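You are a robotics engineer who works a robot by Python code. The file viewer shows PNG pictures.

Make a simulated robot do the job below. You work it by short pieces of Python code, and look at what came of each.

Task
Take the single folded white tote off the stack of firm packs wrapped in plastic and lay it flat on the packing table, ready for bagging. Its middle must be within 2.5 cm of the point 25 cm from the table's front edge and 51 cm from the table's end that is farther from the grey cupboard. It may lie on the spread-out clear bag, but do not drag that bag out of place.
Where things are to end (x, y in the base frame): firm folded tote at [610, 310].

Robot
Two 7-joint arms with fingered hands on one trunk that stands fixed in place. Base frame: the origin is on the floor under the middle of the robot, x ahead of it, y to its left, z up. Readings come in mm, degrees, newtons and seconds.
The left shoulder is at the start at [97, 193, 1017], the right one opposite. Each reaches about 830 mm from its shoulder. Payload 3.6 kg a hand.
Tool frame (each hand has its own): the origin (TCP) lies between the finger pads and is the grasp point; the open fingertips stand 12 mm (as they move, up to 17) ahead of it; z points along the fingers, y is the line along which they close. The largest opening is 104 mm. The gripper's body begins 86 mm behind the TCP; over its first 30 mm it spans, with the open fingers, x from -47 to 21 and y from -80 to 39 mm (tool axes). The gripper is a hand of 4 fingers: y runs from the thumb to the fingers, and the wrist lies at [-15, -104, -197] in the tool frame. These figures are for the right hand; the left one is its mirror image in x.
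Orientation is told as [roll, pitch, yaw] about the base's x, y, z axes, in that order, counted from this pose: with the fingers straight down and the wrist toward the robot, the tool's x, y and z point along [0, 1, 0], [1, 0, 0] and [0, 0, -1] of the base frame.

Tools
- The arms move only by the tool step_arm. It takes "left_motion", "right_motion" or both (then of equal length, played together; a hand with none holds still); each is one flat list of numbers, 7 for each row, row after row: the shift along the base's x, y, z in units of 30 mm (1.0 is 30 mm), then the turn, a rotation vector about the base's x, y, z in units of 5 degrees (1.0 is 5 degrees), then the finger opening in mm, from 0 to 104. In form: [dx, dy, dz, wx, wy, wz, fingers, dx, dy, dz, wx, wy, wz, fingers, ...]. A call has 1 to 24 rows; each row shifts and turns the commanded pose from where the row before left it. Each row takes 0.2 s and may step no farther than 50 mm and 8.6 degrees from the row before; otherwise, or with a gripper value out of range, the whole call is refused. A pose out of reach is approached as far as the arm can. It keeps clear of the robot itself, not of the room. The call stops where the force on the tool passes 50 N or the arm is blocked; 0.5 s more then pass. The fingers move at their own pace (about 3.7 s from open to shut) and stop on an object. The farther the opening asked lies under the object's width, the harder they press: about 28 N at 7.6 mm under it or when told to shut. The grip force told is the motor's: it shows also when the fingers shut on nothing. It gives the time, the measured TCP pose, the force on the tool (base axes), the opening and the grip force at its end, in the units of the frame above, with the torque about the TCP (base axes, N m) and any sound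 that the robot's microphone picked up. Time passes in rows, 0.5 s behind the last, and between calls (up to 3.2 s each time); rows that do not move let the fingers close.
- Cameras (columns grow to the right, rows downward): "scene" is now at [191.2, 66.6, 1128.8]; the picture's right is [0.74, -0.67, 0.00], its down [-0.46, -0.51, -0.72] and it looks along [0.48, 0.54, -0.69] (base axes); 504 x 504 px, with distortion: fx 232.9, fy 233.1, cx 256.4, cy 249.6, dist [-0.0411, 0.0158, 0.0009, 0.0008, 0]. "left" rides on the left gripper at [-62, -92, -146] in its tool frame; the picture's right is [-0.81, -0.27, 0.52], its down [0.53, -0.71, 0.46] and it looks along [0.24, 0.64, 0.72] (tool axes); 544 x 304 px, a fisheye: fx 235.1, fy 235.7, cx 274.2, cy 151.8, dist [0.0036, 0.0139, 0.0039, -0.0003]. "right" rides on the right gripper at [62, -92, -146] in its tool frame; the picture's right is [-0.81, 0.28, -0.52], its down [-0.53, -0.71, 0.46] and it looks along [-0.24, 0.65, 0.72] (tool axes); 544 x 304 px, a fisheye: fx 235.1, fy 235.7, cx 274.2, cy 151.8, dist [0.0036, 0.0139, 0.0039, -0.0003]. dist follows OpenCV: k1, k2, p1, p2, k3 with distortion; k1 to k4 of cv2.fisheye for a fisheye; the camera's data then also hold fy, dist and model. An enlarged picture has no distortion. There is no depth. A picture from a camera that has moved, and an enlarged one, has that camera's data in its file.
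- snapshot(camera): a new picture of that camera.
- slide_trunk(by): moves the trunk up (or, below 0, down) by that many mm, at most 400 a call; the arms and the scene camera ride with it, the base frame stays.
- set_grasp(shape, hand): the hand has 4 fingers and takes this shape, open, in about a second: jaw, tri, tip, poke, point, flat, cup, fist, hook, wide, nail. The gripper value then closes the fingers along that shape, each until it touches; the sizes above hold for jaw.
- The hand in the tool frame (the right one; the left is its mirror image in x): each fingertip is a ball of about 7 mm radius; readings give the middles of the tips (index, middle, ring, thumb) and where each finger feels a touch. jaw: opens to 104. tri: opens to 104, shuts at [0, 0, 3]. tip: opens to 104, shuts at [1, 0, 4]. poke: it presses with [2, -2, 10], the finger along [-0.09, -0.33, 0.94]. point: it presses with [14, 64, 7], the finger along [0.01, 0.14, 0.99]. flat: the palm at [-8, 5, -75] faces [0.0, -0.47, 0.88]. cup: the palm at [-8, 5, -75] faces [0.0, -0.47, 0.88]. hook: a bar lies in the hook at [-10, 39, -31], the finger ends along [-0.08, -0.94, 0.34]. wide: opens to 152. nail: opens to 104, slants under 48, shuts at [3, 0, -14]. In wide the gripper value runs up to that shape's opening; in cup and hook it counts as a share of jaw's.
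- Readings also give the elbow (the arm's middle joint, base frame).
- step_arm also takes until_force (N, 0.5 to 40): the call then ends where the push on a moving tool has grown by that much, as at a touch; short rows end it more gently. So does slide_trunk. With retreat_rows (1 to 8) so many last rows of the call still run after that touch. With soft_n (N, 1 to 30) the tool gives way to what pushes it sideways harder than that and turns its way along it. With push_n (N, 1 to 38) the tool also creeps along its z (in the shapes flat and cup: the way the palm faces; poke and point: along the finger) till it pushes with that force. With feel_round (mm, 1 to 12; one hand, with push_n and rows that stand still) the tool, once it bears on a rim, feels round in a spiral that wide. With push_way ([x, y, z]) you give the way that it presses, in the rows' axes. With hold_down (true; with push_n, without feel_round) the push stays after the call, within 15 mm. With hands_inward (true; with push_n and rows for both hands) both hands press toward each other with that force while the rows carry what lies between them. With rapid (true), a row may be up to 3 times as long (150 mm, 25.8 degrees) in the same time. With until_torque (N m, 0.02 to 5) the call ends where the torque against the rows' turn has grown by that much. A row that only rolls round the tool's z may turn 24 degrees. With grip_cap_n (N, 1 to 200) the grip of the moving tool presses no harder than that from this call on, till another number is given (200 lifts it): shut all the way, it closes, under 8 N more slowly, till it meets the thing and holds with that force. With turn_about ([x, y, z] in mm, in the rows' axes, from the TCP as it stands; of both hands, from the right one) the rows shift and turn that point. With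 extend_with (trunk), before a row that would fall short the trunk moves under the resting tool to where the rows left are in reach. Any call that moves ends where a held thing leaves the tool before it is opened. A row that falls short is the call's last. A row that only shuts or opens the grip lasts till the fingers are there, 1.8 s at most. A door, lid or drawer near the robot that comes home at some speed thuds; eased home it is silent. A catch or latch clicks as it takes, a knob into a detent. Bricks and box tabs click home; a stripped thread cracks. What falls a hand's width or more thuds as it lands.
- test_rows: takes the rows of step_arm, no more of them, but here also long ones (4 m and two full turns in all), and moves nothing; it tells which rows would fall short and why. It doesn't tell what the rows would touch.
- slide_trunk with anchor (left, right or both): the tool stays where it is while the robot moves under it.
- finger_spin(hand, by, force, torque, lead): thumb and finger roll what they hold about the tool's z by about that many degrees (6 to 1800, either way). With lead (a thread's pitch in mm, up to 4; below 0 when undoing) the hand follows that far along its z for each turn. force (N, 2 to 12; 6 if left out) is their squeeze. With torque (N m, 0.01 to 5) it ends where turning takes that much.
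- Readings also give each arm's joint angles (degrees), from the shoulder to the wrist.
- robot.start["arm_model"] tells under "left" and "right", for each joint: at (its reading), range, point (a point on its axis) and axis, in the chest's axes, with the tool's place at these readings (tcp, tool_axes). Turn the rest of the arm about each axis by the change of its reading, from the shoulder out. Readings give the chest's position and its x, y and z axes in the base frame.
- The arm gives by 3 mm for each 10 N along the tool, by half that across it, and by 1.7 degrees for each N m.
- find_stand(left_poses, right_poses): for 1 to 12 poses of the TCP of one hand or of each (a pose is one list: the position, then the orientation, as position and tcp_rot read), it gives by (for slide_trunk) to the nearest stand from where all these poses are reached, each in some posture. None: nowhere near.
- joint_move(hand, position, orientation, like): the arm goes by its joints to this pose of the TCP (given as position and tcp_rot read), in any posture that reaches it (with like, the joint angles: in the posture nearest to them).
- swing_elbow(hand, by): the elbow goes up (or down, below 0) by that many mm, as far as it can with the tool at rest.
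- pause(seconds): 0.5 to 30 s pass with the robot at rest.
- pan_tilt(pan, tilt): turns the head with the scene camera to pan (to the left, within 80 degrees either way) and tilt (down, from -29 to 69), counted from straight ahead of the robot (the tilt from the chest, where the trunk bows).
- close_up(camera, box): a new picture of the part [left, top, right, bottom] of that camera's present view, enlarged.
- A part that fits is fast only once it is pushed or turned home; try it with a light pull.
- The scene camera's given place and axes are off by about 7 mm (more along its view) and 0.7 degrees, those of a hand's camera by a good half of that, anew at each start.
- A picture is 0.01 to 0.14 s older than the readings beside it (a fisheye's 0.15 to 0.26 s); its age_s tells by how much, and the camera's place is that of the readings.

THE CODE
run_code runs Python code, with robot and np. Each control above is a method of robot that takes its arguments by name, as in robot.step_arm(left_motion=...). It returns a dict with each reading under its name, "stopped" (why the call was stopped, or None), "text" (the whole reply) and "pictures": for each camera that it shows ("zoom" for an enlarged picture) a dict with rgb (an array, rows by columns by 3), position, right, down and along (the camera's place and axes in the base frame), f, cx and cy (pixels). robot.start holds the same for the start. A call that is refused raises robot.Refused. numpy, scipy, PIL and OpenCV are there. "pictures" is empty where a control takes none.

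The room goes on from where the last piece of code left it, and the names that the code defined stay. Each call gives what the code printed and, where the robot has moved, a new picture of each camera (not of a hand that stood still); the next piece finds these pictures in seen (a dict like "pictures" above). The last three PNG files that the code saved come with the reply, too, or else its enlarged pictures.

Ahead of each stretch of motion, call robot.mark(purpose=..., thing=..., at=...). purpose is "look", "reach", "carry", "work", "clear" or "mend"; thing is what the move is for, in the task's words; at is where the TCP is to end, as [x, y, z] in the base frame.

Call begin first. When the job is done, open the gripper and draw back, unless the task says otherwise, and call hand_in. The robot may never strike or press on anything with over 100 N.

Request:
begin()

```text
The code runs in /workdir/runs/start0.
time: 0.0
left_position: [297.1, 425.7, 949.2]
left_tcp_rot: [0.0, 0.0, 0.0]
left_wrist_force: [-0.1, -0.2, -0.3]
left_torque: [-0.01, -0.04, -0.01]
left_finger_gap: 103.6
left_gripper_force: 0.0
left_shape: jaw
left_fingertips: [[-5.6, 58.6, 2.9], [11.2, 59.0, 3.6], [27.9, 59.9, 0.3], [0.1, -59.1, 1.9]]
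left_joint angles: [-2.1, 60.8, 91.7, 132.8, 94.5, -104.7, 14.1]
left_elbow: [18.5, 476.4, 917.4]
right_position: [462.9, 40.8, 1007.9]
right_tcp_rot: [0.0, 0.0, 0.0]
right_wrist_force: [0.2, -0.1, -0.3]
right_torque: [0.0, -0.01, 0.04]
right_finger_gap: 104.0
right_gripper_force: 0.0
right_shape: jaw
right_fingertips: [[5.4, 57.8, 2.9], [-11.3, 59.5, 4.4], [-27.4, 58.3, -0.3], [0.2, -58.6, 2.4]]
right_joint angles: [146.3, 16.0, -73.0, 110.9, -102.2, 106.9, -89.4]
right_elbow: [384.9, -251.7, 1126.0]
trunk travel left (down, up): [-245.0, 291.0]
chest position: [81.1, 0.6, 1030.0]
chest axes: [[0.7984, 0.0003, -0.6021], [-0.0004, 1.0, 0.0], [0.6021, 0.0002, 0.7984]]
head pan, tilt: [48.1, 43.7]
at 0 s; pictures: scene, right, left
```

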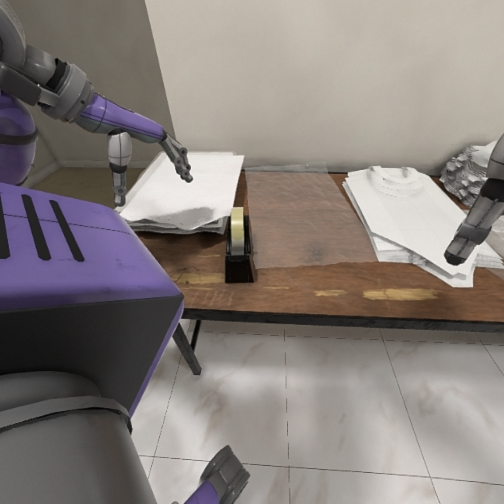

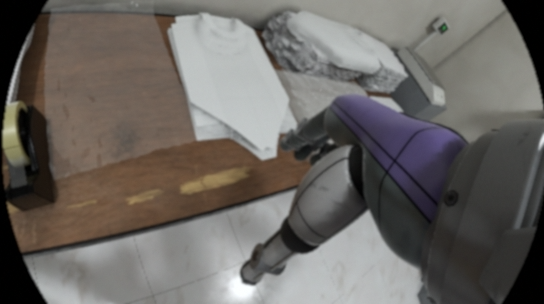

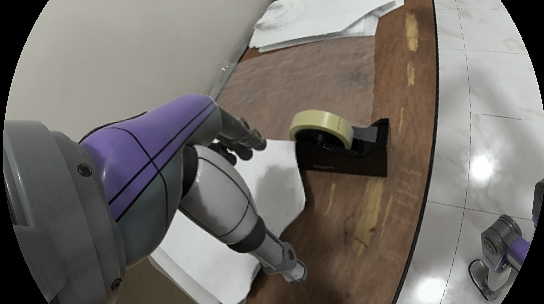

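```python
import cv2, json
from PIL import Image
print(robot.start.keys())
for k,v in robot.start['pictures'].items():
    print(k,{a:(b if a!='rgb' else b.shape) for a,b in v.items()})
print(robot.start['arm_model'])
for k,v in robot.start['pictures'].items():
    Image.fromarray(v['rgb']).resize((v['rgb'].shape[1]*2,v['rgb'].shape[0]*2),Image.LANCZOS).save(f'{k}0.png')
```

```text
dict_keys(['stopped', 'text', 'time', 'left_position', 'left_tcp_rot', 'left_wrist_force', 'left_torque', 'left_finger_gap', 'left_gripper_force', 'left_shape', 'left_fingertips', 'left_joint angles', 'left_elbow', 'right_position', 'right_tcp_rot', 'right_wrist_force', 'right_torque', 'right_finger_gap', 'right_gripper_force', 'right_shape', 'right_fingertips', 'right_joint angles', 'right_elbow', 'trunk travel left (down, up)', 'chest position', 'chest axes', 'head pan, tilt', 'pictures', 'arm_model'])
scene {'position': array([ 191.2,   66.6, 1128.8]), 'right': array([ 0.7447, -0.6674,  0.    ]), 'down': array([-0.4609, -0.5143, -0.7232]), 'along': array([ 0.4827,  0.5386, -0.6906]), 'f': 232.9, 'cx': 256.4, 'cy': 249.6, 'fy': 233.1, 'dist': array([-0.0411,  0.0158,  0.0009,  0.0008,  0.    ]), 'model': 'radial', 'age_s': 0.079, 'rgb': (504, 504, 3)}
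right {'position': array([ 371.2,  103.9, 1154.7]), 'right': array([ 0.2755, -0.8096,  0.5183]), 'down': array([-0.7127, -0.5339, -0.4549]), 'along': array([ 0.645 , -0.2441, -0.7241]), 'f': 235.1, 'cx': 274.2, 'cy': 151.8, 'fy': 235.7, 'dist': array([ 0.0036,  0.0139,  0.0039, -0.0003]), 'model': 'fisheye', 'age_s': 0.209, 'rgb': (304, 544, 3)}
left {'position': array([ 203.8,  363.3, 1095.6]), 'right': array([-0.2745, -0.8104, -0.5175]), 'down': array([-0.7128,  0.5327, -0.4562]), 'along': array([ 0.6454,  0.2436, -0.724 ]), 'f': 235.1, 'cx': 274.2, 'cy': 151.8, 'fy': 235.7, 'dist': array([ 0.0036,  0.0139,  0.0039, -0.0003]), 'model': 'fisheye', 'age_s': 0.218, 'rgb': (304, 544, 3)}
{'left': {'at': [-2.08, 60.75, 91.65, 132.85, 94.46, -104.72, 14.09], 'range': [[-66.0, 170.0], [-23.0, 147.0], [-147.0, 147.0], [2.0, 144.0], [-164.0, 164.0], [-115.0, 115.0], [-172.0, 172.0]], 'point': [[20.0, 124.6, 0.0], [20.0, 192.6, 0.0], [18.3, 274.3, -45.7], [14.6, 479.1, -126.9], [15.5, 485.7, -30.5], [18.3, 439.6, 159.9], [71.2, 439.7, 144.7]], 'axis': [[0.0, -1.0, 0.0], [0.9993, 0.0, -0.0362], [0.0177, -0.8725, 0.4882], [0.9998, 0.0141, -0.011], [-0.0141, 0.2353, -0.9718], [-0.0668, -0.97, -0.2339], [-0.9614, -0.0002, 0.2752]], 'slides': [False, False, False, False, False, False, False], 'tcp': [220.4, 424.7, 65.3], 'tool_axes': [[-0.0002, 1.0, -0.0001], [0.7984, 0.0003, 0.6021], [0.6021, 0.0001, -0.7984]]}, 'right': {'at': [146.3, 15.96, -72.96, 110.92, -102.23, 106.89, -89.44], 'range': [[-66.0, 170.0], [-23.0, 147.0], [-147.0, 147.0], [2.0, 144.0], [-164.0, 164.0], [-115.0, 115.0], [-172.0, 172.0]], 'point': [[20.0, -124.6, 0.0], [20.0, -192.6, 0.0], [69.9, -218.3, 74.9], [183.6, -251.6, 260.7], [171.1, -161.3, 293.0], [115.9, 26.0, 306.8], [168.7, 26.1, 291.7]], 'axis': [[0.0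, -1.0, 0.0], [0.832, 0.0, -0.5548], [0.5334, -0.275, 0.7999], [-0.8402, -0.2818, 0.4634], [-0.282, 0.9568, 0.0706], [-0.2748, -0.01, -0.9615], [0.9615, 0.0001, -0.2748]], 'slides': [False, False, False, False, False, False, False], 'tcp': [318.1, 41.1, 212.3], 'tool_axes': [[-0.0001, 1.0, -0.0002], [0.7981, 0.0002, 0.6025], [0.6025, -0.0001, -0.7981]]}}
at 0 s; pictures: scene0.png, right0.png, left0.png
```

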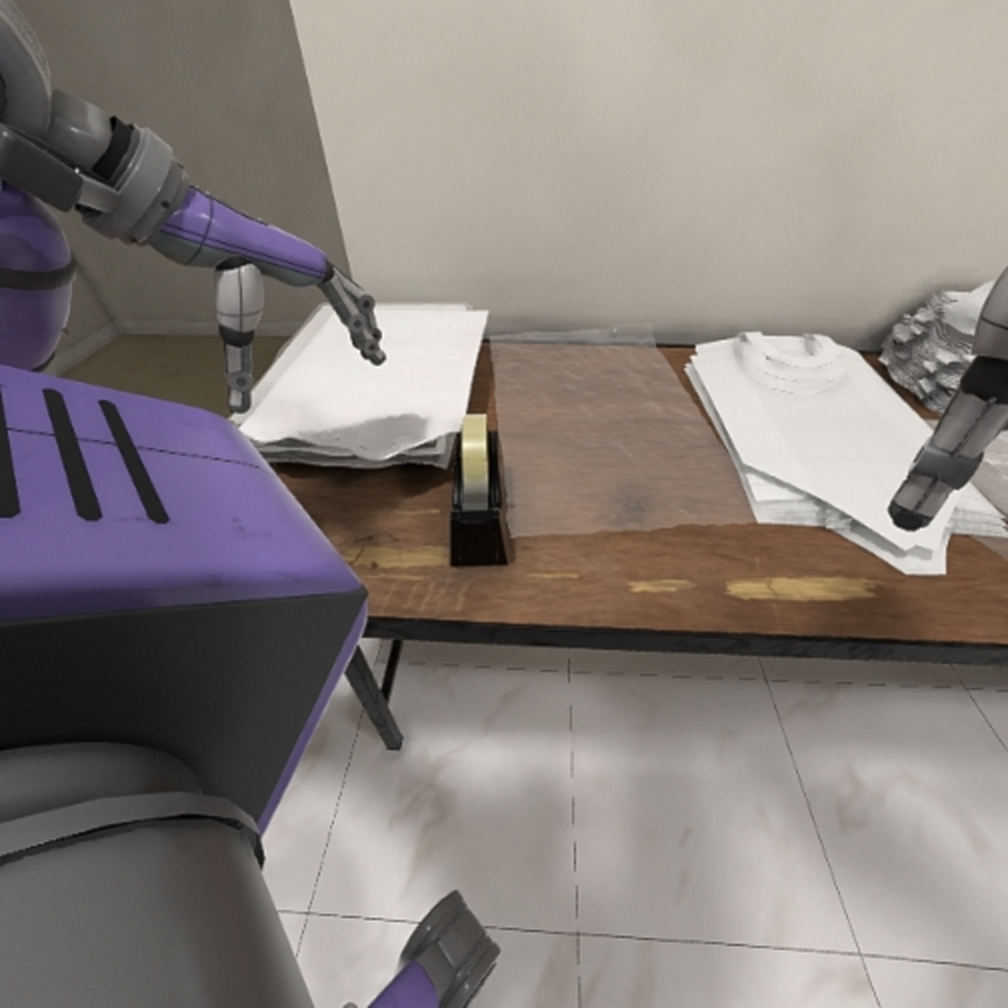

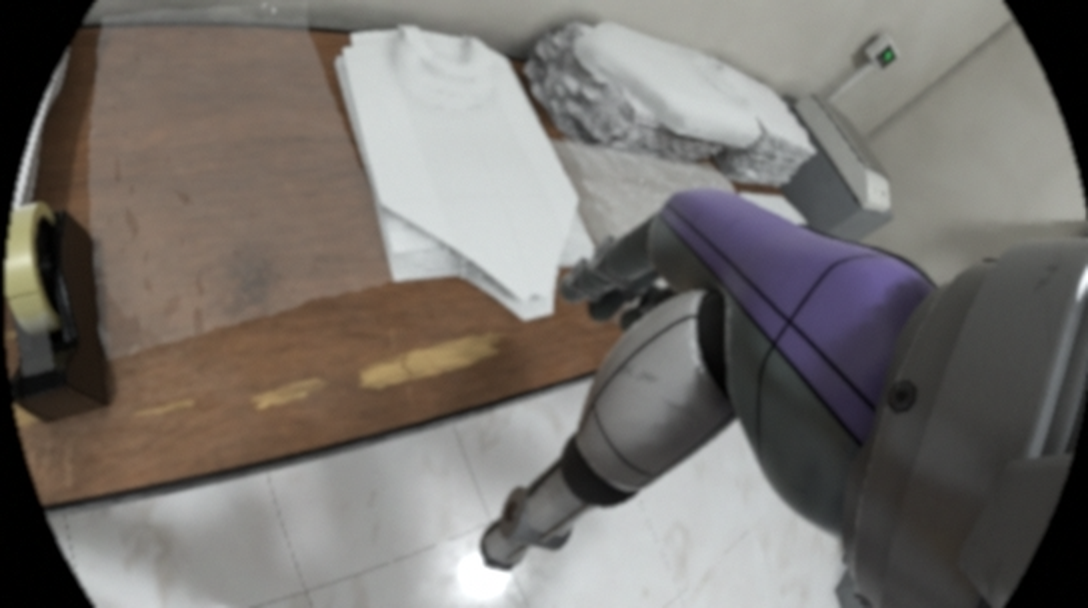

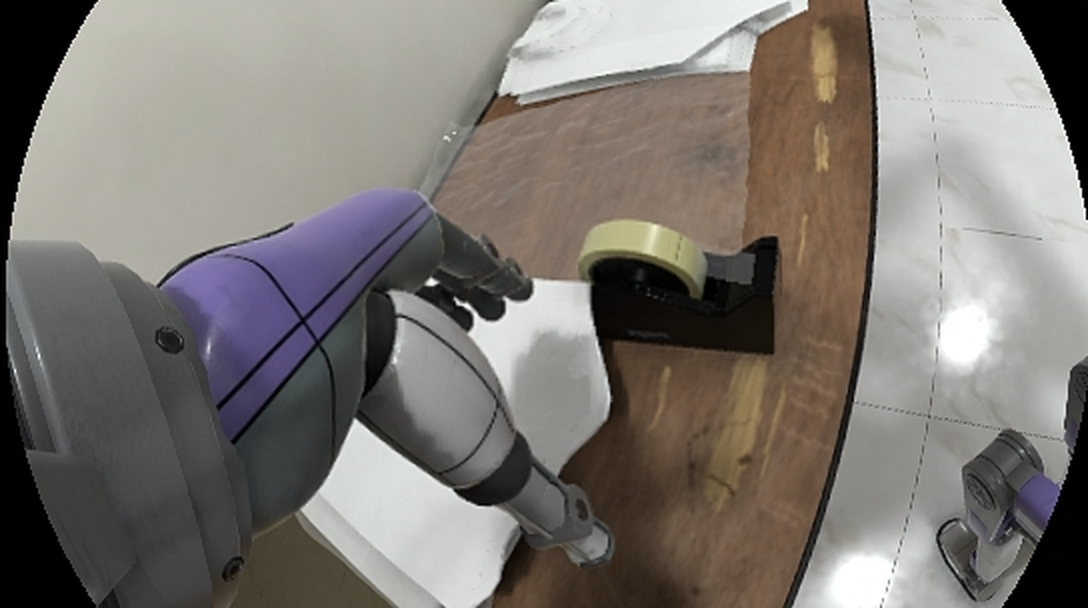

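```python
def ray(p,u,v):
    K=np.array([[p['f'],0,p['cx']],[0,p.get('fy',p['f']),p['cy']],[0,0,1.]])
    pt=np.array([[[u,v]]],float)
    m=p.get('model')
    if m=='fisheye':
        x=(u-p['cx'])/p['f']; y=(v-p['cy'])/p['fy']; td=np.hypot(x,y); th=td; k=p['dist']
        for i in range(30):
            th=td/(1+k[0]*th**2+k[1]*th**4+k[2]*th**6+k[3]*th**8)
        s=np.sin(th)/max(td,1e-9); c=np.array([x*s,y*s,np.cos(th)])
    elif m=='radial':
        q=cv2.undistortPoints(pt,K,np.array(p['dist']))[0,0]; c=np.array([q[0],q[1],1])
    else:
        c=np.array([(u-p['cx'])/p['f'],(v-p['cy'])/p.get('fy',p['f']),1])
    d=c[0]*np.array(p['right'])+c[1]*np.array(p['down'])+c[2]*np.array(p['along'])
    return np.array(p['position'],float),d/np.linalg.norm(d)
def proj(p,P):
    P=np.atleast_2d(P).astype(float)-p['position']
    c=np.stack([P@p['right'],P@p['down'],P@p['along']],1)
    m=p.get('model')
    if m=='fisheye':
        r=np.hypot(c[:,0],c[:,1]); th=np.arctan2(r,c[:,2]); k=p['dist']
        td=th*(1+k[0]*th**2+k[1]*th**4+k[2]*th**6+k[3]*th**8)
        x=c[:,0]/r*td; y=c[:,1]/r*td
    else:
        x=c[:,0]/c[:,2]; y=c[:,1]/c[:,2]
        if m=='radial':
            k1,k2,p1,p2,k3=p['dist']; r2=x*x+y*y; g=1+k1*r2+k2*r2**2+k3*r2**3
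            x,y=x*g+2*p1*x*y+p2*(r2+2*x*x), y*g+p1*(r2+2*y*y)+2*p2*x*y
    return np.stack([x*p['f']+p['cx'],y*p.get('fy',p['f'])+p['cy']],1)
def onz(p,u,v,z):
    o,d=ray(p,u,v); return o+d*(z-o[2])/d[2]
def tri(*obs):
    A=np.zeros((3,3));b=np.zeros(3);R=[]
    for p,u,v in obs:
        o,d=ray(p,u,v);M=np.eye(3)-np.outer(d,d);A+=M;b+=M@o;R.append((o,M))
    X=np.linalg.solve(A,b)
    return X.round(1),[round(float(np.linalg.norm(M@(X-o))),1) for o,M in R]
P0=robot.start['pictures']
z1=robot.close_up(camera='right',box=[250,0,420,110])
zp=z1['pictures']['zoom']; print({a:(b if a!='rgb' else b.shape) for a,b in zp.items()})
print(tri((P0['scene'],472,286.5),(P0['right'],276,157),(P0['left'],403,5)))
print(tri((P0['scene'],254,282),(P0['right'],53,202)))
print(tri((P0['scene'],225.5,282.5),(P0['left'],387,176.5)))
print(tri((P0['scene'],379,260.5),(P0['right'],196.5,140.5),(P0['left'],375.5,35.5)))
```

```text
{'position': array([ 371.2,  103.9, 1154.7]), 'right': array([ 0.2755, -0.8096,  0.5183]), 'down': array([-0.7127, -0.5339, -0.4549]), 'along': array([ 0.645 , -0.2441, -0.7241]), 'f': 564.9, 'cx': 67.4, 'cy': 570.0, 'age_s': 0.209, 'rgb': (544, 544, 3)}
(array([735.3, -32. , 729.7]), [12.8, 15.7, 7.9])
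(array([382.9, 282.4, 760.5]), [4.4, 4.4])
(array([339.6, 325.2, 759. ]), [0.2, 0.2])
(array([636. , 140.7, 754.9]), [8.8, 9.5, 1.1])
at 0 s; pictures: 002_zoom.png
```

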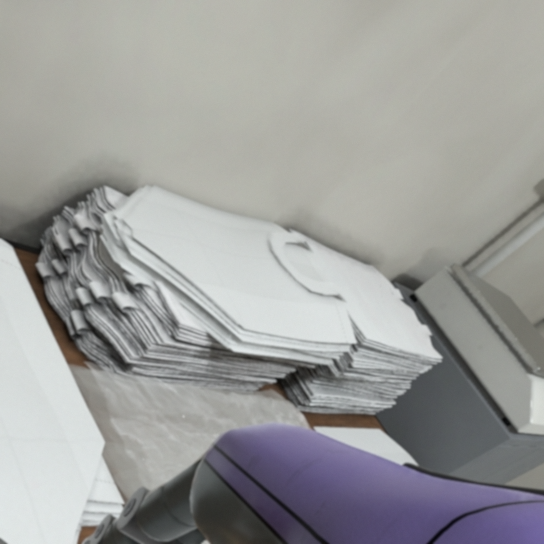

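```python
robot.mark(purpose="look",thing="stack of firm packs wrapped in plastic with the folded white tote",at=[463,41,1008])
r=robot.pan_tilt(pan=-22,tilt=38)
print(r['text'])
```

```text
time: 1.8
left_position: [297.3, 425.6, 949.2]
left_tcp_rot: [0.0, 0.0, 0.0]
left_wrist_force: [0.4, -0.3, -0.4]
left_torque: [0.05, 0.01, 0.03]
left_finger_gap: 103.6
left_gripper_force: 0.1
left_shape: jaw
left_fingertips: [[-5.6, 58.6, 2.9], [11.2, 59.0, 3.6], [27.9, 59.9, 0.3], [0.1, -59.1, 1.9]]
left_joint angles: [-2.1, 60.8, 91.7, 132.9, 94.5, -104.7, 14.1]
left_elbow: [18.5, 476.4, 917.4]
right_position: [463.0, 40.7, 1007.9]
right_tcp_rot: [0.0, 0.0, 0.0]
right_wrist_force: [-0.3, -0.3, -0.4]
right_torque: [0.0, 0.0, -0.03]
right_finger_gap: 104.0
right_gripper_force: 0.0
right_shape: jaw
right_fingertips: [[5.4, 57.8, 2.9], [-11.3, 59.5, 4.4], [-27.4, 58.3, -0.3], [0.2, -58.6, 2.4]]
right_joint angles: [146.3, 16.0, -73.0, 110.9, -102.2, 106.9, -89.4]
right_elbow: [383.3, -252.0, 1128.2]
trunk travel left (down, up): [-245.0, 291.0]
chest position: [81.1, 0.6, 1030.0]
chest axes: [[0.7984, 0.0, -0.6021], [0.0, 1.0, 0.0], [0.6021, 0.0, 0.7984]]
head pan, tilt: [-22.1, 38.0]
at 2 s; pictures: scene
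```

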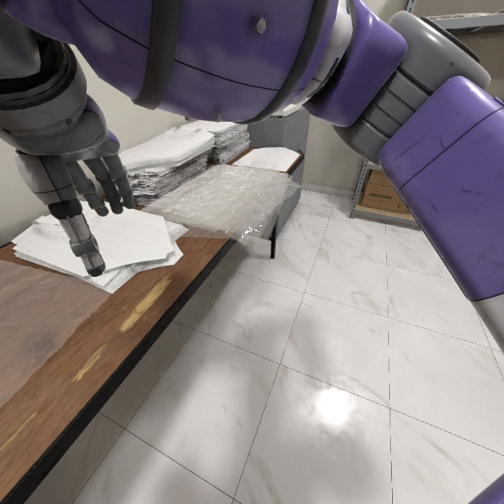

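```python
S1=seen['scene']
a=robot.close_up(camera='scene',box=[110,90,320,300])['pictures']['zoom']
Image.fromarray(a['rgb']).resize((1008,1008),Image.LANCZOS).save('a.png')
ZL1=robot.close_up(camera='left',box=[130,110,330,304])['pictures']['zoom']
Image.fromarray(ZL1['rgb']).resize((1008,1008),Image.LANCZOS).save('b.png')
```

```text
at 2 s; pictures: a.png, b.png
```

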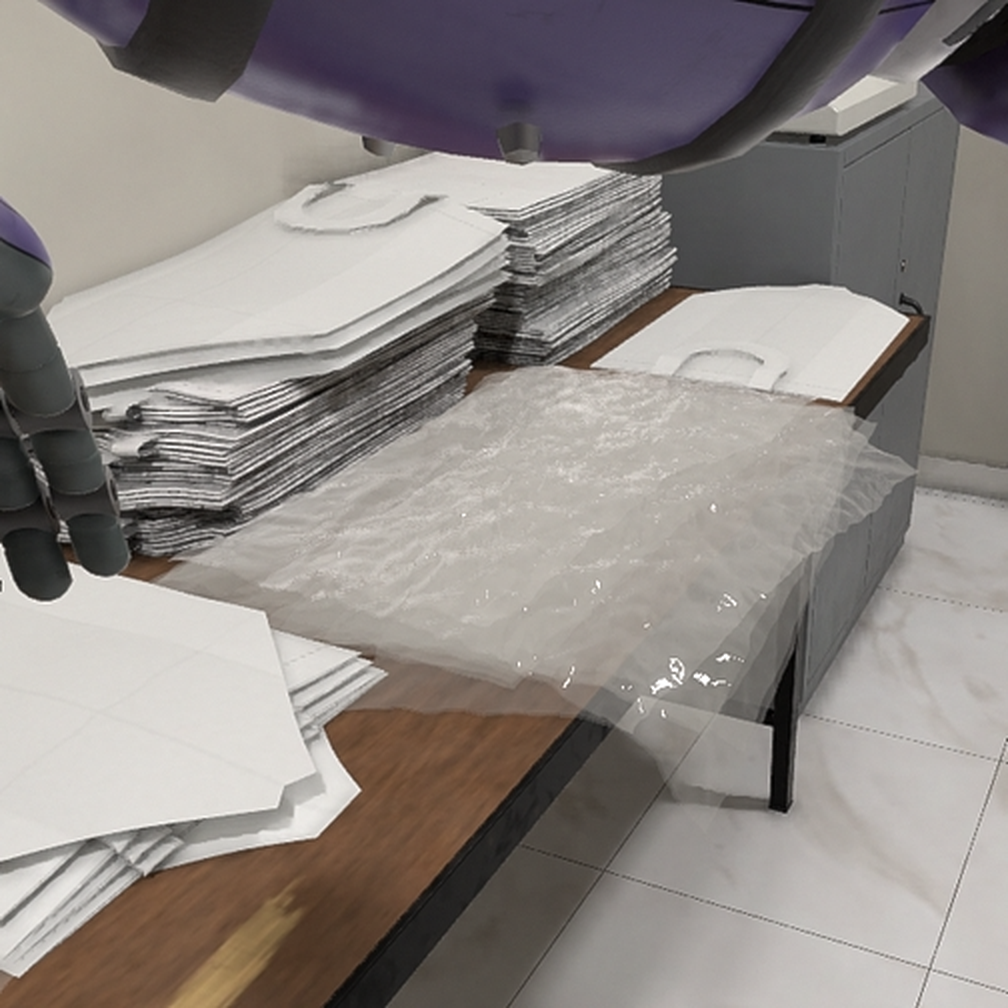

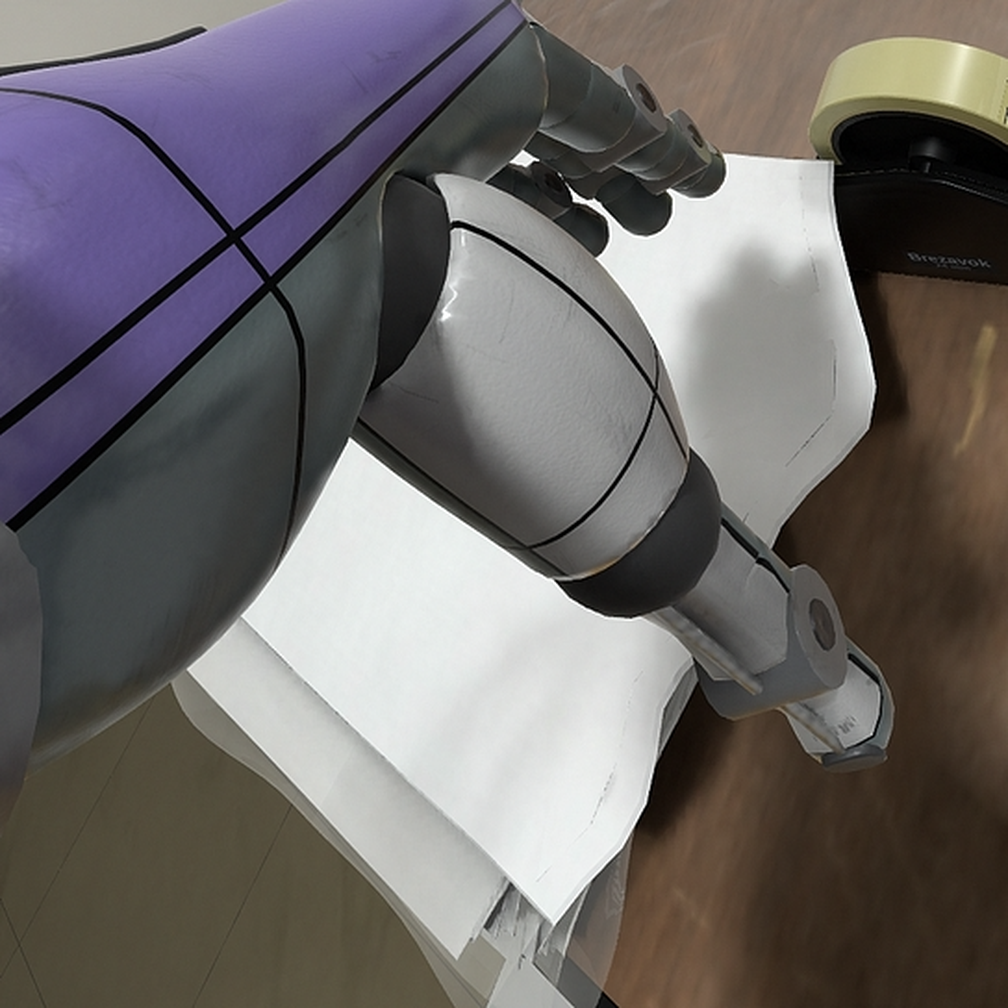

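```python
robot.mark(purpose="look",thing="folded white tote on the stack of firm packs",at=[297,426,949])
r=robot.pan_tilt(pan=52,tilt=36)
S2=r['pictures']['scene']; print({a:(b if a!='rgb' else b.shape) for a,b in S2.items()})
ZS2=robot.close_up(camera='scene',box=[120,150,290,320])['pictures']['zoom']
Image.fromarray(ZS2['rgb']).resize((1008,1008),Image.LANCZOS).save('a.png')
```

```text
Traceback (most recent call last):
  File "code5", line 4, in <module>
    S2=r['pictures']['scene']; print({a:(b if a!='rgb' else b.shape) for a,b in S2.items()})
       ~~~~~~~~~~~~~^^^^^^^^^
KeyError: 'scene'
at 4 s; pictures: scene
```

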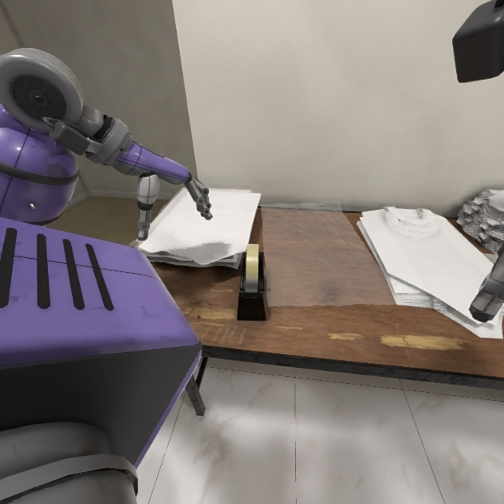

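```python
S2=seen['scene']; print({a:(b if a!='rgb' else b.shape) for a,b in S2.items()})
def save(p,name,s=2):
    im=p['rgb'] if isinstance(p,dict) else p
    Image.fromarray(im).resize((int(im.shape[1]*s),int(im.shape[0]*s)),Image.LANCZOS).save(name)
ZS2=robot.close_up(camera='scene',box=[125,155,275,305])['pictures']['zoom']
print({a:(b if a!='rgb' else b.shape) for a,b in ZS2.items()})
save(ZS2,'a.png')
ZS3=robot.close_up(camera='scene',box=[175,210,259,294])['pictures']['zoom']
save(ZS3,'b.png')
ZS4=robot.close_up(camera='scene',box=[120,200,204,284])['pictures']['zoom']
save(ZS4,'c.png')
```

```text
{'position': array([ 190.2,   74.9, 1141.5]), 'right': array([ 0.7876, -0.6163,  0.    ]), 'down': array([-0.3617, -0.4622, -0.8096]), 'along': array([ 0.4989,  0.6376, -0.5869]), 'f': 232.9, 'cx': 256.4, 'cy': 249.6, 'fy': 233.1, 'dist': array([-0.0411,  0.0158,  0.0009,  0.0008,  0.    ]), 'model': 'radial', 'age_s': 0.077, 'rgb': (504, 504, 3)}
{'position': array([ 190.2,   74.9, 1141.5]), 'right': array([ 0.7876, -0.6163,  0.    ]), 'down': array([-0.3617, -0.4622, -0.8096]), 'along': array([ 0.4989,  0.6376, -0.5869]), 'f': 768.8, 'cx': 442.1, 'cy': 318.4, 'age_s': 0.077, 'rgb': (504, 504, 3)}
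at 4 s; pictures: a.png, b.png, c.png
```

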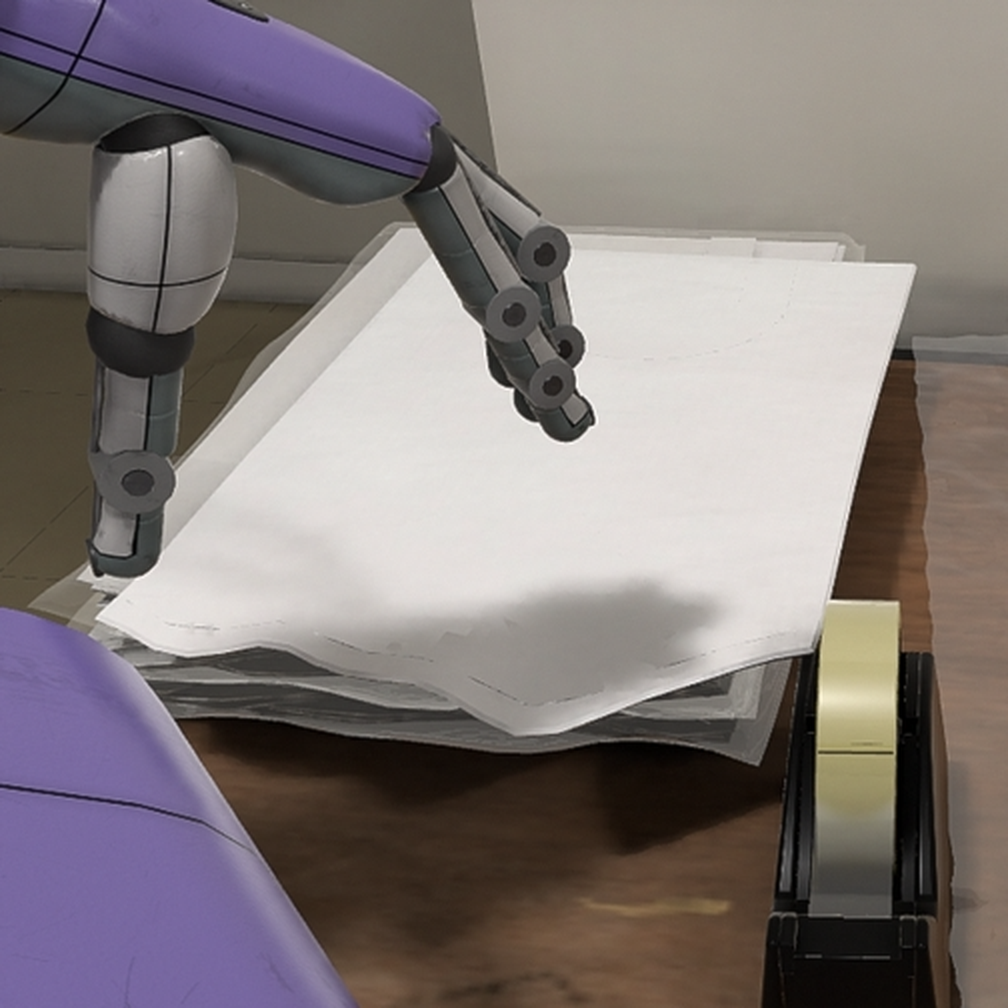

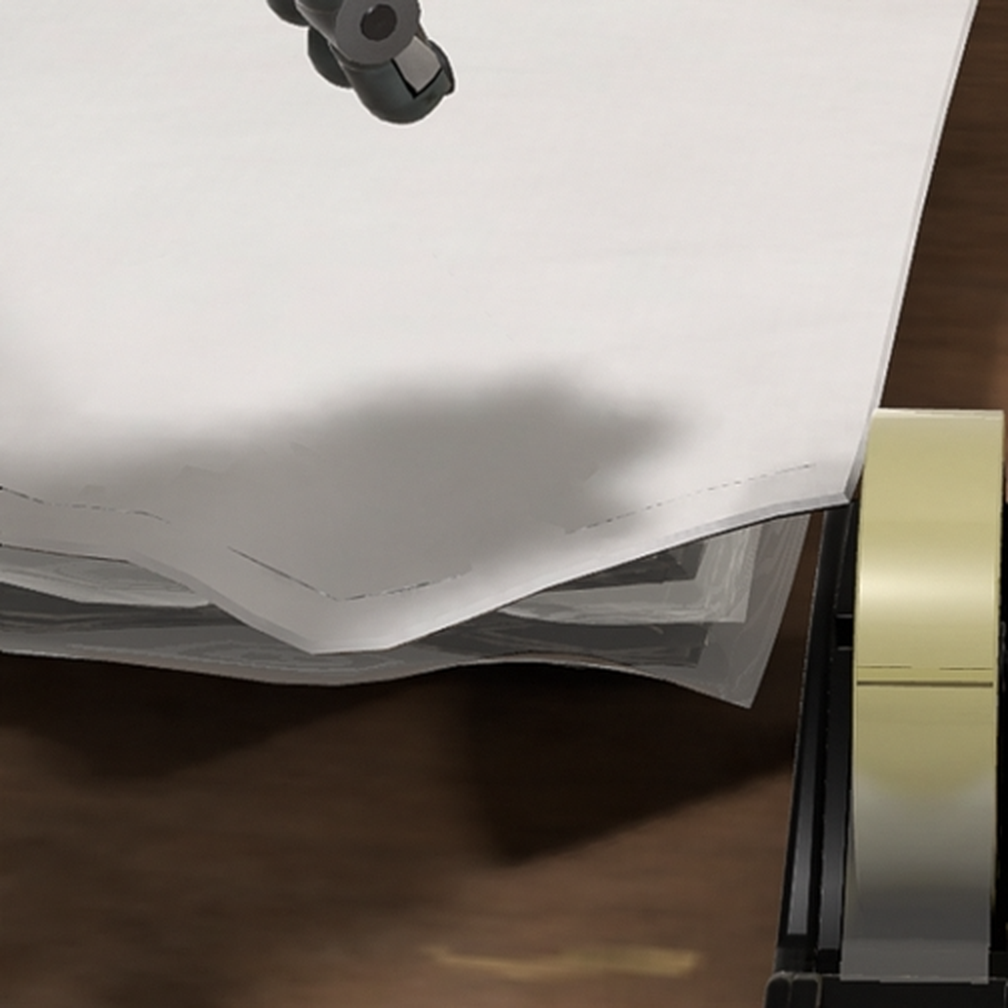

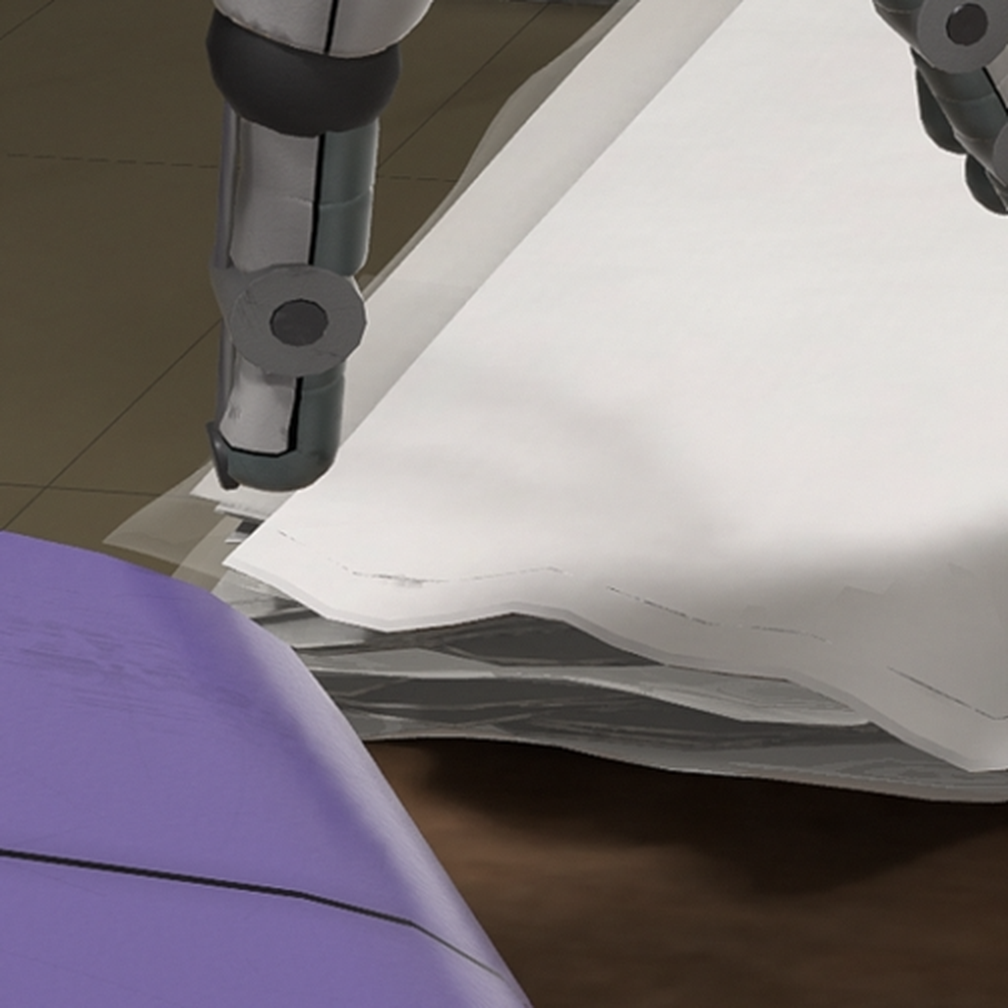

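```python
s=544/1008
print('FL',tri((ZS4,224/2,565/2),(ZL1,555*s,924*s)))
print('FR',tri((ZS3,848/2,502/2),(ZL1,835*s,162*s)))
print('tip1',tri((ZS3,315/2,653/2),(ZL1,868*s,430*s)))
print('tip2',tri((ZS3,390/2,648/2),(ZL1,876*s,385*s)))
print('k',tri((ZS4,388/2,631/2),(ZL1,645*s,805*s)))
ZL2=robot.close_up(camera='left',box=[240,90,400,250])['pictures']['zoom']; save(ZL2,'a.png')
ZR2=robot.close_up(camera='right',box=[0,10,110,220])['pictures']['zoom']; save(ZR2,'b.png')
ZS5=robot.close_up(camera='scene',box=[220,170,420,370])['pictures']['zoom']; save(ZS5,'c.png')
```

```text
FL (array([242.6, 596.2, 827.3]), [1.4, 1.4])
FR (array([425.8, 413.6, 837.8]), [1.0, 1.0])
tip1 (array([330.9, 444.6, 828.6]), [0.3, 0.3])
tip2 (array([341.6, 435.4, 830.8]), [0.3, 0.3])
k (array([262.1, 559.2, 823.6]), [1.3, 1.3])
at 4 s; pictures: a.png, b.png, c.png
```

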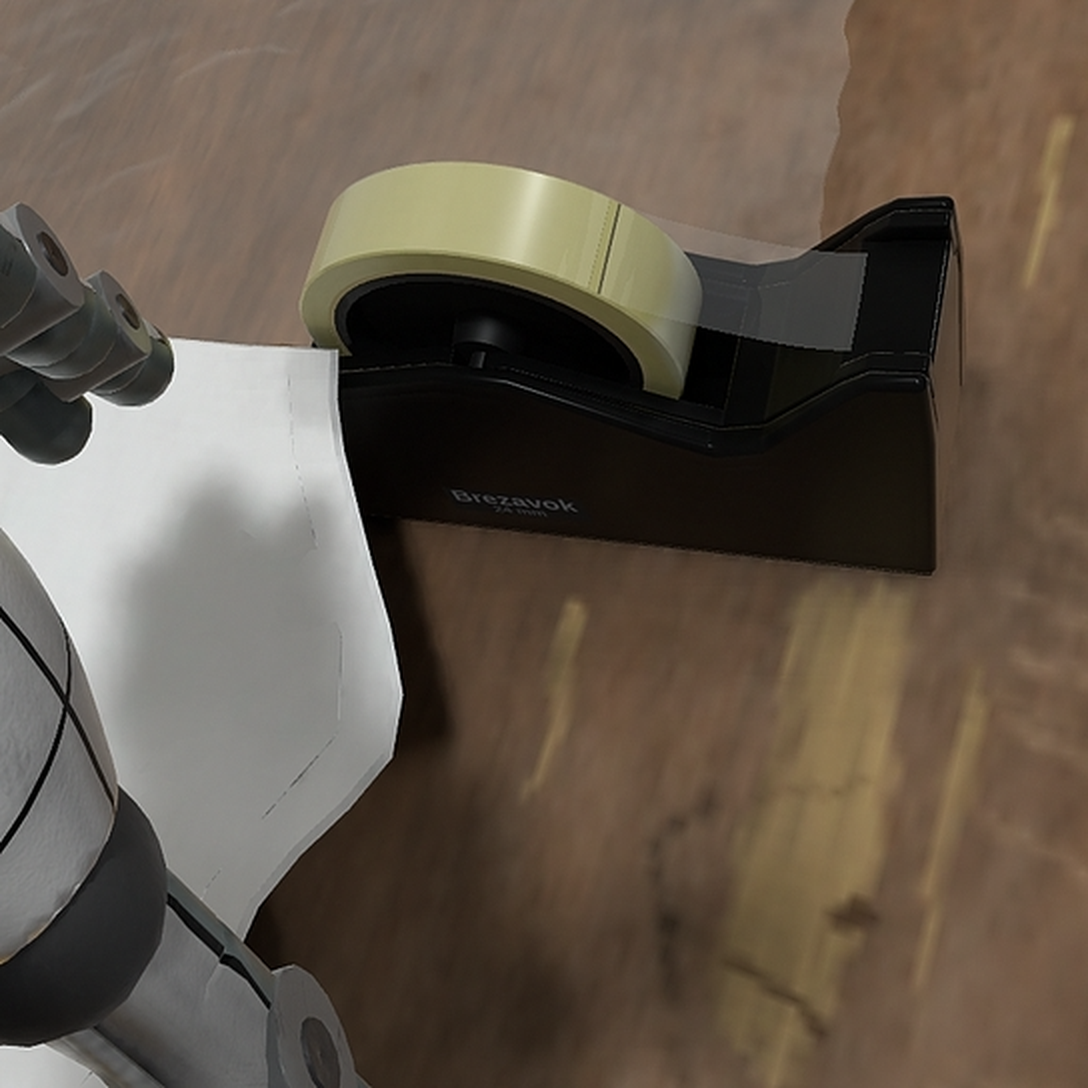

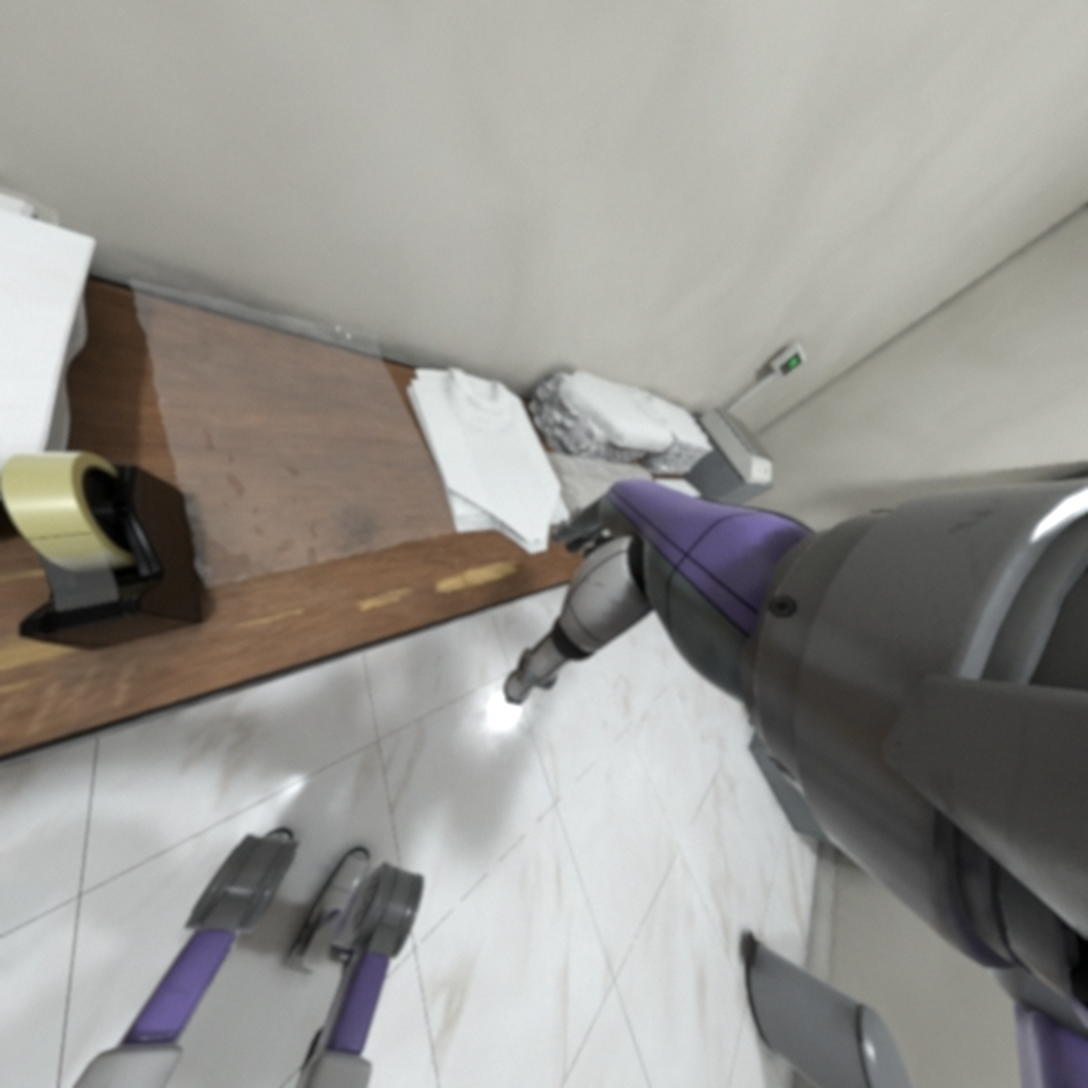

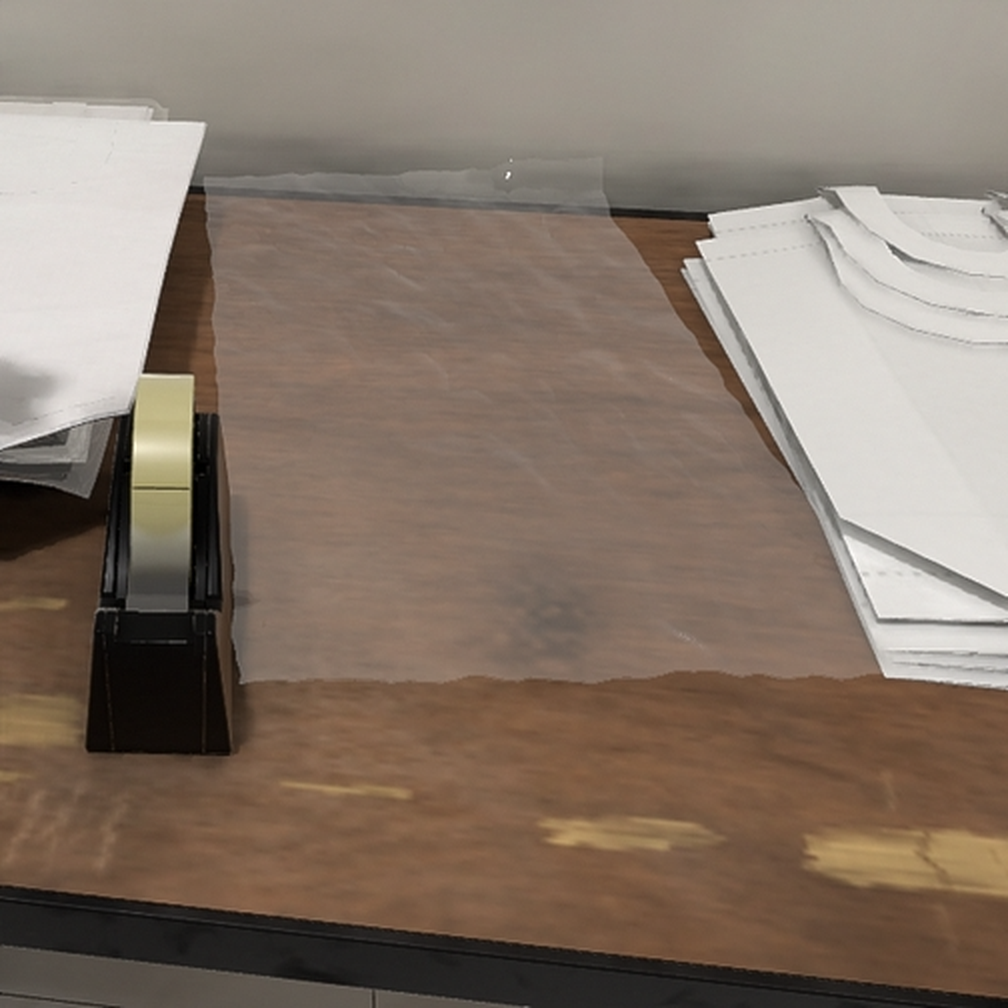

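```python
print('BR',tri((ZS5,206/2,123/2),(ZR2,95/2,239/2)))
print('disp FL bottom',tri((ZS5,86/2,751/2),(ZL2,934/2,573/2)))
print('disp FR bottom',tri((ZS5,232/2,754/2),(ZR2,201/2,622/2),(ZL2,961/2,385/2)))
print('scratch L end',tri((ZS5,282/2,785/2),(ZL2,1029/2,288/2),(ZR2,236/2,626/2)))
print('scratch R end',tri((ZS5,411/2,795/2),(ZL2,1063/2,117/2),(ZR2,303/2,611/2)))
print('scratch2 R end',tri((ZS3,697/2,962/2),(ZL2,576/2,600/2)))
print('tape end L',tri((ZS5,133/2,488/2),(ZL2,602/2,291/2)))
print('tape end R',tri((ZS5,190/2,489/2),(ZL2,619/2,204/2)))
print('tape cut L',tri((ZS5,126/2,610/2),(ZL2,852/2,350/2),(ZR2,57/2,612/2)))
print('tape cut R',tri((ZS5,188/2,611/2),(ZL2,867/2,253/2),(ZR2,118/2,600/2)))
print('FR',tri((ZS3,848/2,502/2),(ZL2,337/2,350/2)))
zt=758
e1=onz(ZS5,0,885/2,zt);e2=onz(ZS5,503,979/2,zt);print(e1,e2,np.degrees(np.arctan2(*(e2-e1)[[1,0]])))
e3=onz(ZR2,0,755/2,zt);e4=onz(ZR2,565/2,581/2,zt);print(e3,e4,np.degrees(np.arctan2(*(e4-e3)[[1,0]])))
b1=onz(ZS5,190/2,193/2,zt);b2=onz(ZS5,708/2,221/2,zt);print(b1,b2)
def ortho(p,z,x0=100,x1=1000,y0=-50,y1=950,res=1):
    xs=np.arange(x1,x0,-res);ys=np.arange(y1,y0,-res)
    Y,X=np.meshgrid(ys,xs);Pp=np.stack([X.ravel(),Y.ravel(),np.full(X.size,z)],1)
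    uv=proj(p,Pp).reshape(X.shape+(2,)).astype(np.float32)
    im=cv2.remap(p['rgb'],uv[...,0],uv[...,1],cv2.INTER_CUBIC).copy()
    for x in range(int(np.ceil(x0/100))*100,x1,100):
        cv2.line(im,(0,int((x1-x)/res)),(im.shape[1],int((x1-x)/res)),(0,200,255),1);cv2.putText(im,f'x{x}',(2,int((x1-x)/res)-3),0,.45,(255,255,0),1)
    for y in range(int(np.ceil(y0/100))*100,y1,100):
        cv2.line(im,(int((y1-y)/res),0),(int((y1-y)/res),im.shape[0]),(0,200,255),1);cv2.putText(im,f'y{y}',(int((y1-y)/res)+2,12),0,.45,(255,255,0),1)
    cv2.circle(im,(int((y1-310)/res),int((x1-610)/res)),int(25/res),(255,0,0),1)
    return im
save(ortho(S2,zt),'a.png',1); save(ortho(S2,832),'b.png',1)
```

```text
BR (array([687.7, 679.3, 815.6]), [4.7, 4.7])
disp FL bottom (array([338. , 326.2, 760.2]), [0.2, 0.2])
disp FR bottom (array([385.5, 290. , 746.2]), [6.9, 6.9, 2.8])
scratch L end (array([393. , 263.9, 751.2]), [6.4, 1.8, 7.8])
scratch R end (array([430.3, 228.3, 752. ]), [7.4, 2.3, 8.9])
scratch2 R end (array([378.6, 401.9, 756.3]), [0.2, 0.2])
tape end L (array([385.7, 354.6, 854.4]), [1.1, 1.1])
tape end R (array([403.3, 341.3, 853.8]), [1.3, 1.3])
tape cut L (array([358.2, 318.4, 827.8]), [5.0, 2.0, 6.5])
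tape cut R (array([376.3, 303.7, 827.8]), [5.3, 2.1, 6.7])
FR (array([426.4, 414.2, 837.6]), [1.4, 1.4])
[282.17577458 298.83588819 758.        ] [530.43808769  61.37229074 758.        ] -43.72640328556655
[274.51443793 291.30334473 758.        ] [ 670.07599991 -103.75640922  758.        ] -44.96363432436236
[686.42989938 699.74692211 758.        ] [953.31334141 432.42679109 758.        ]
at 4 s; pictures: a.png, b.png
```

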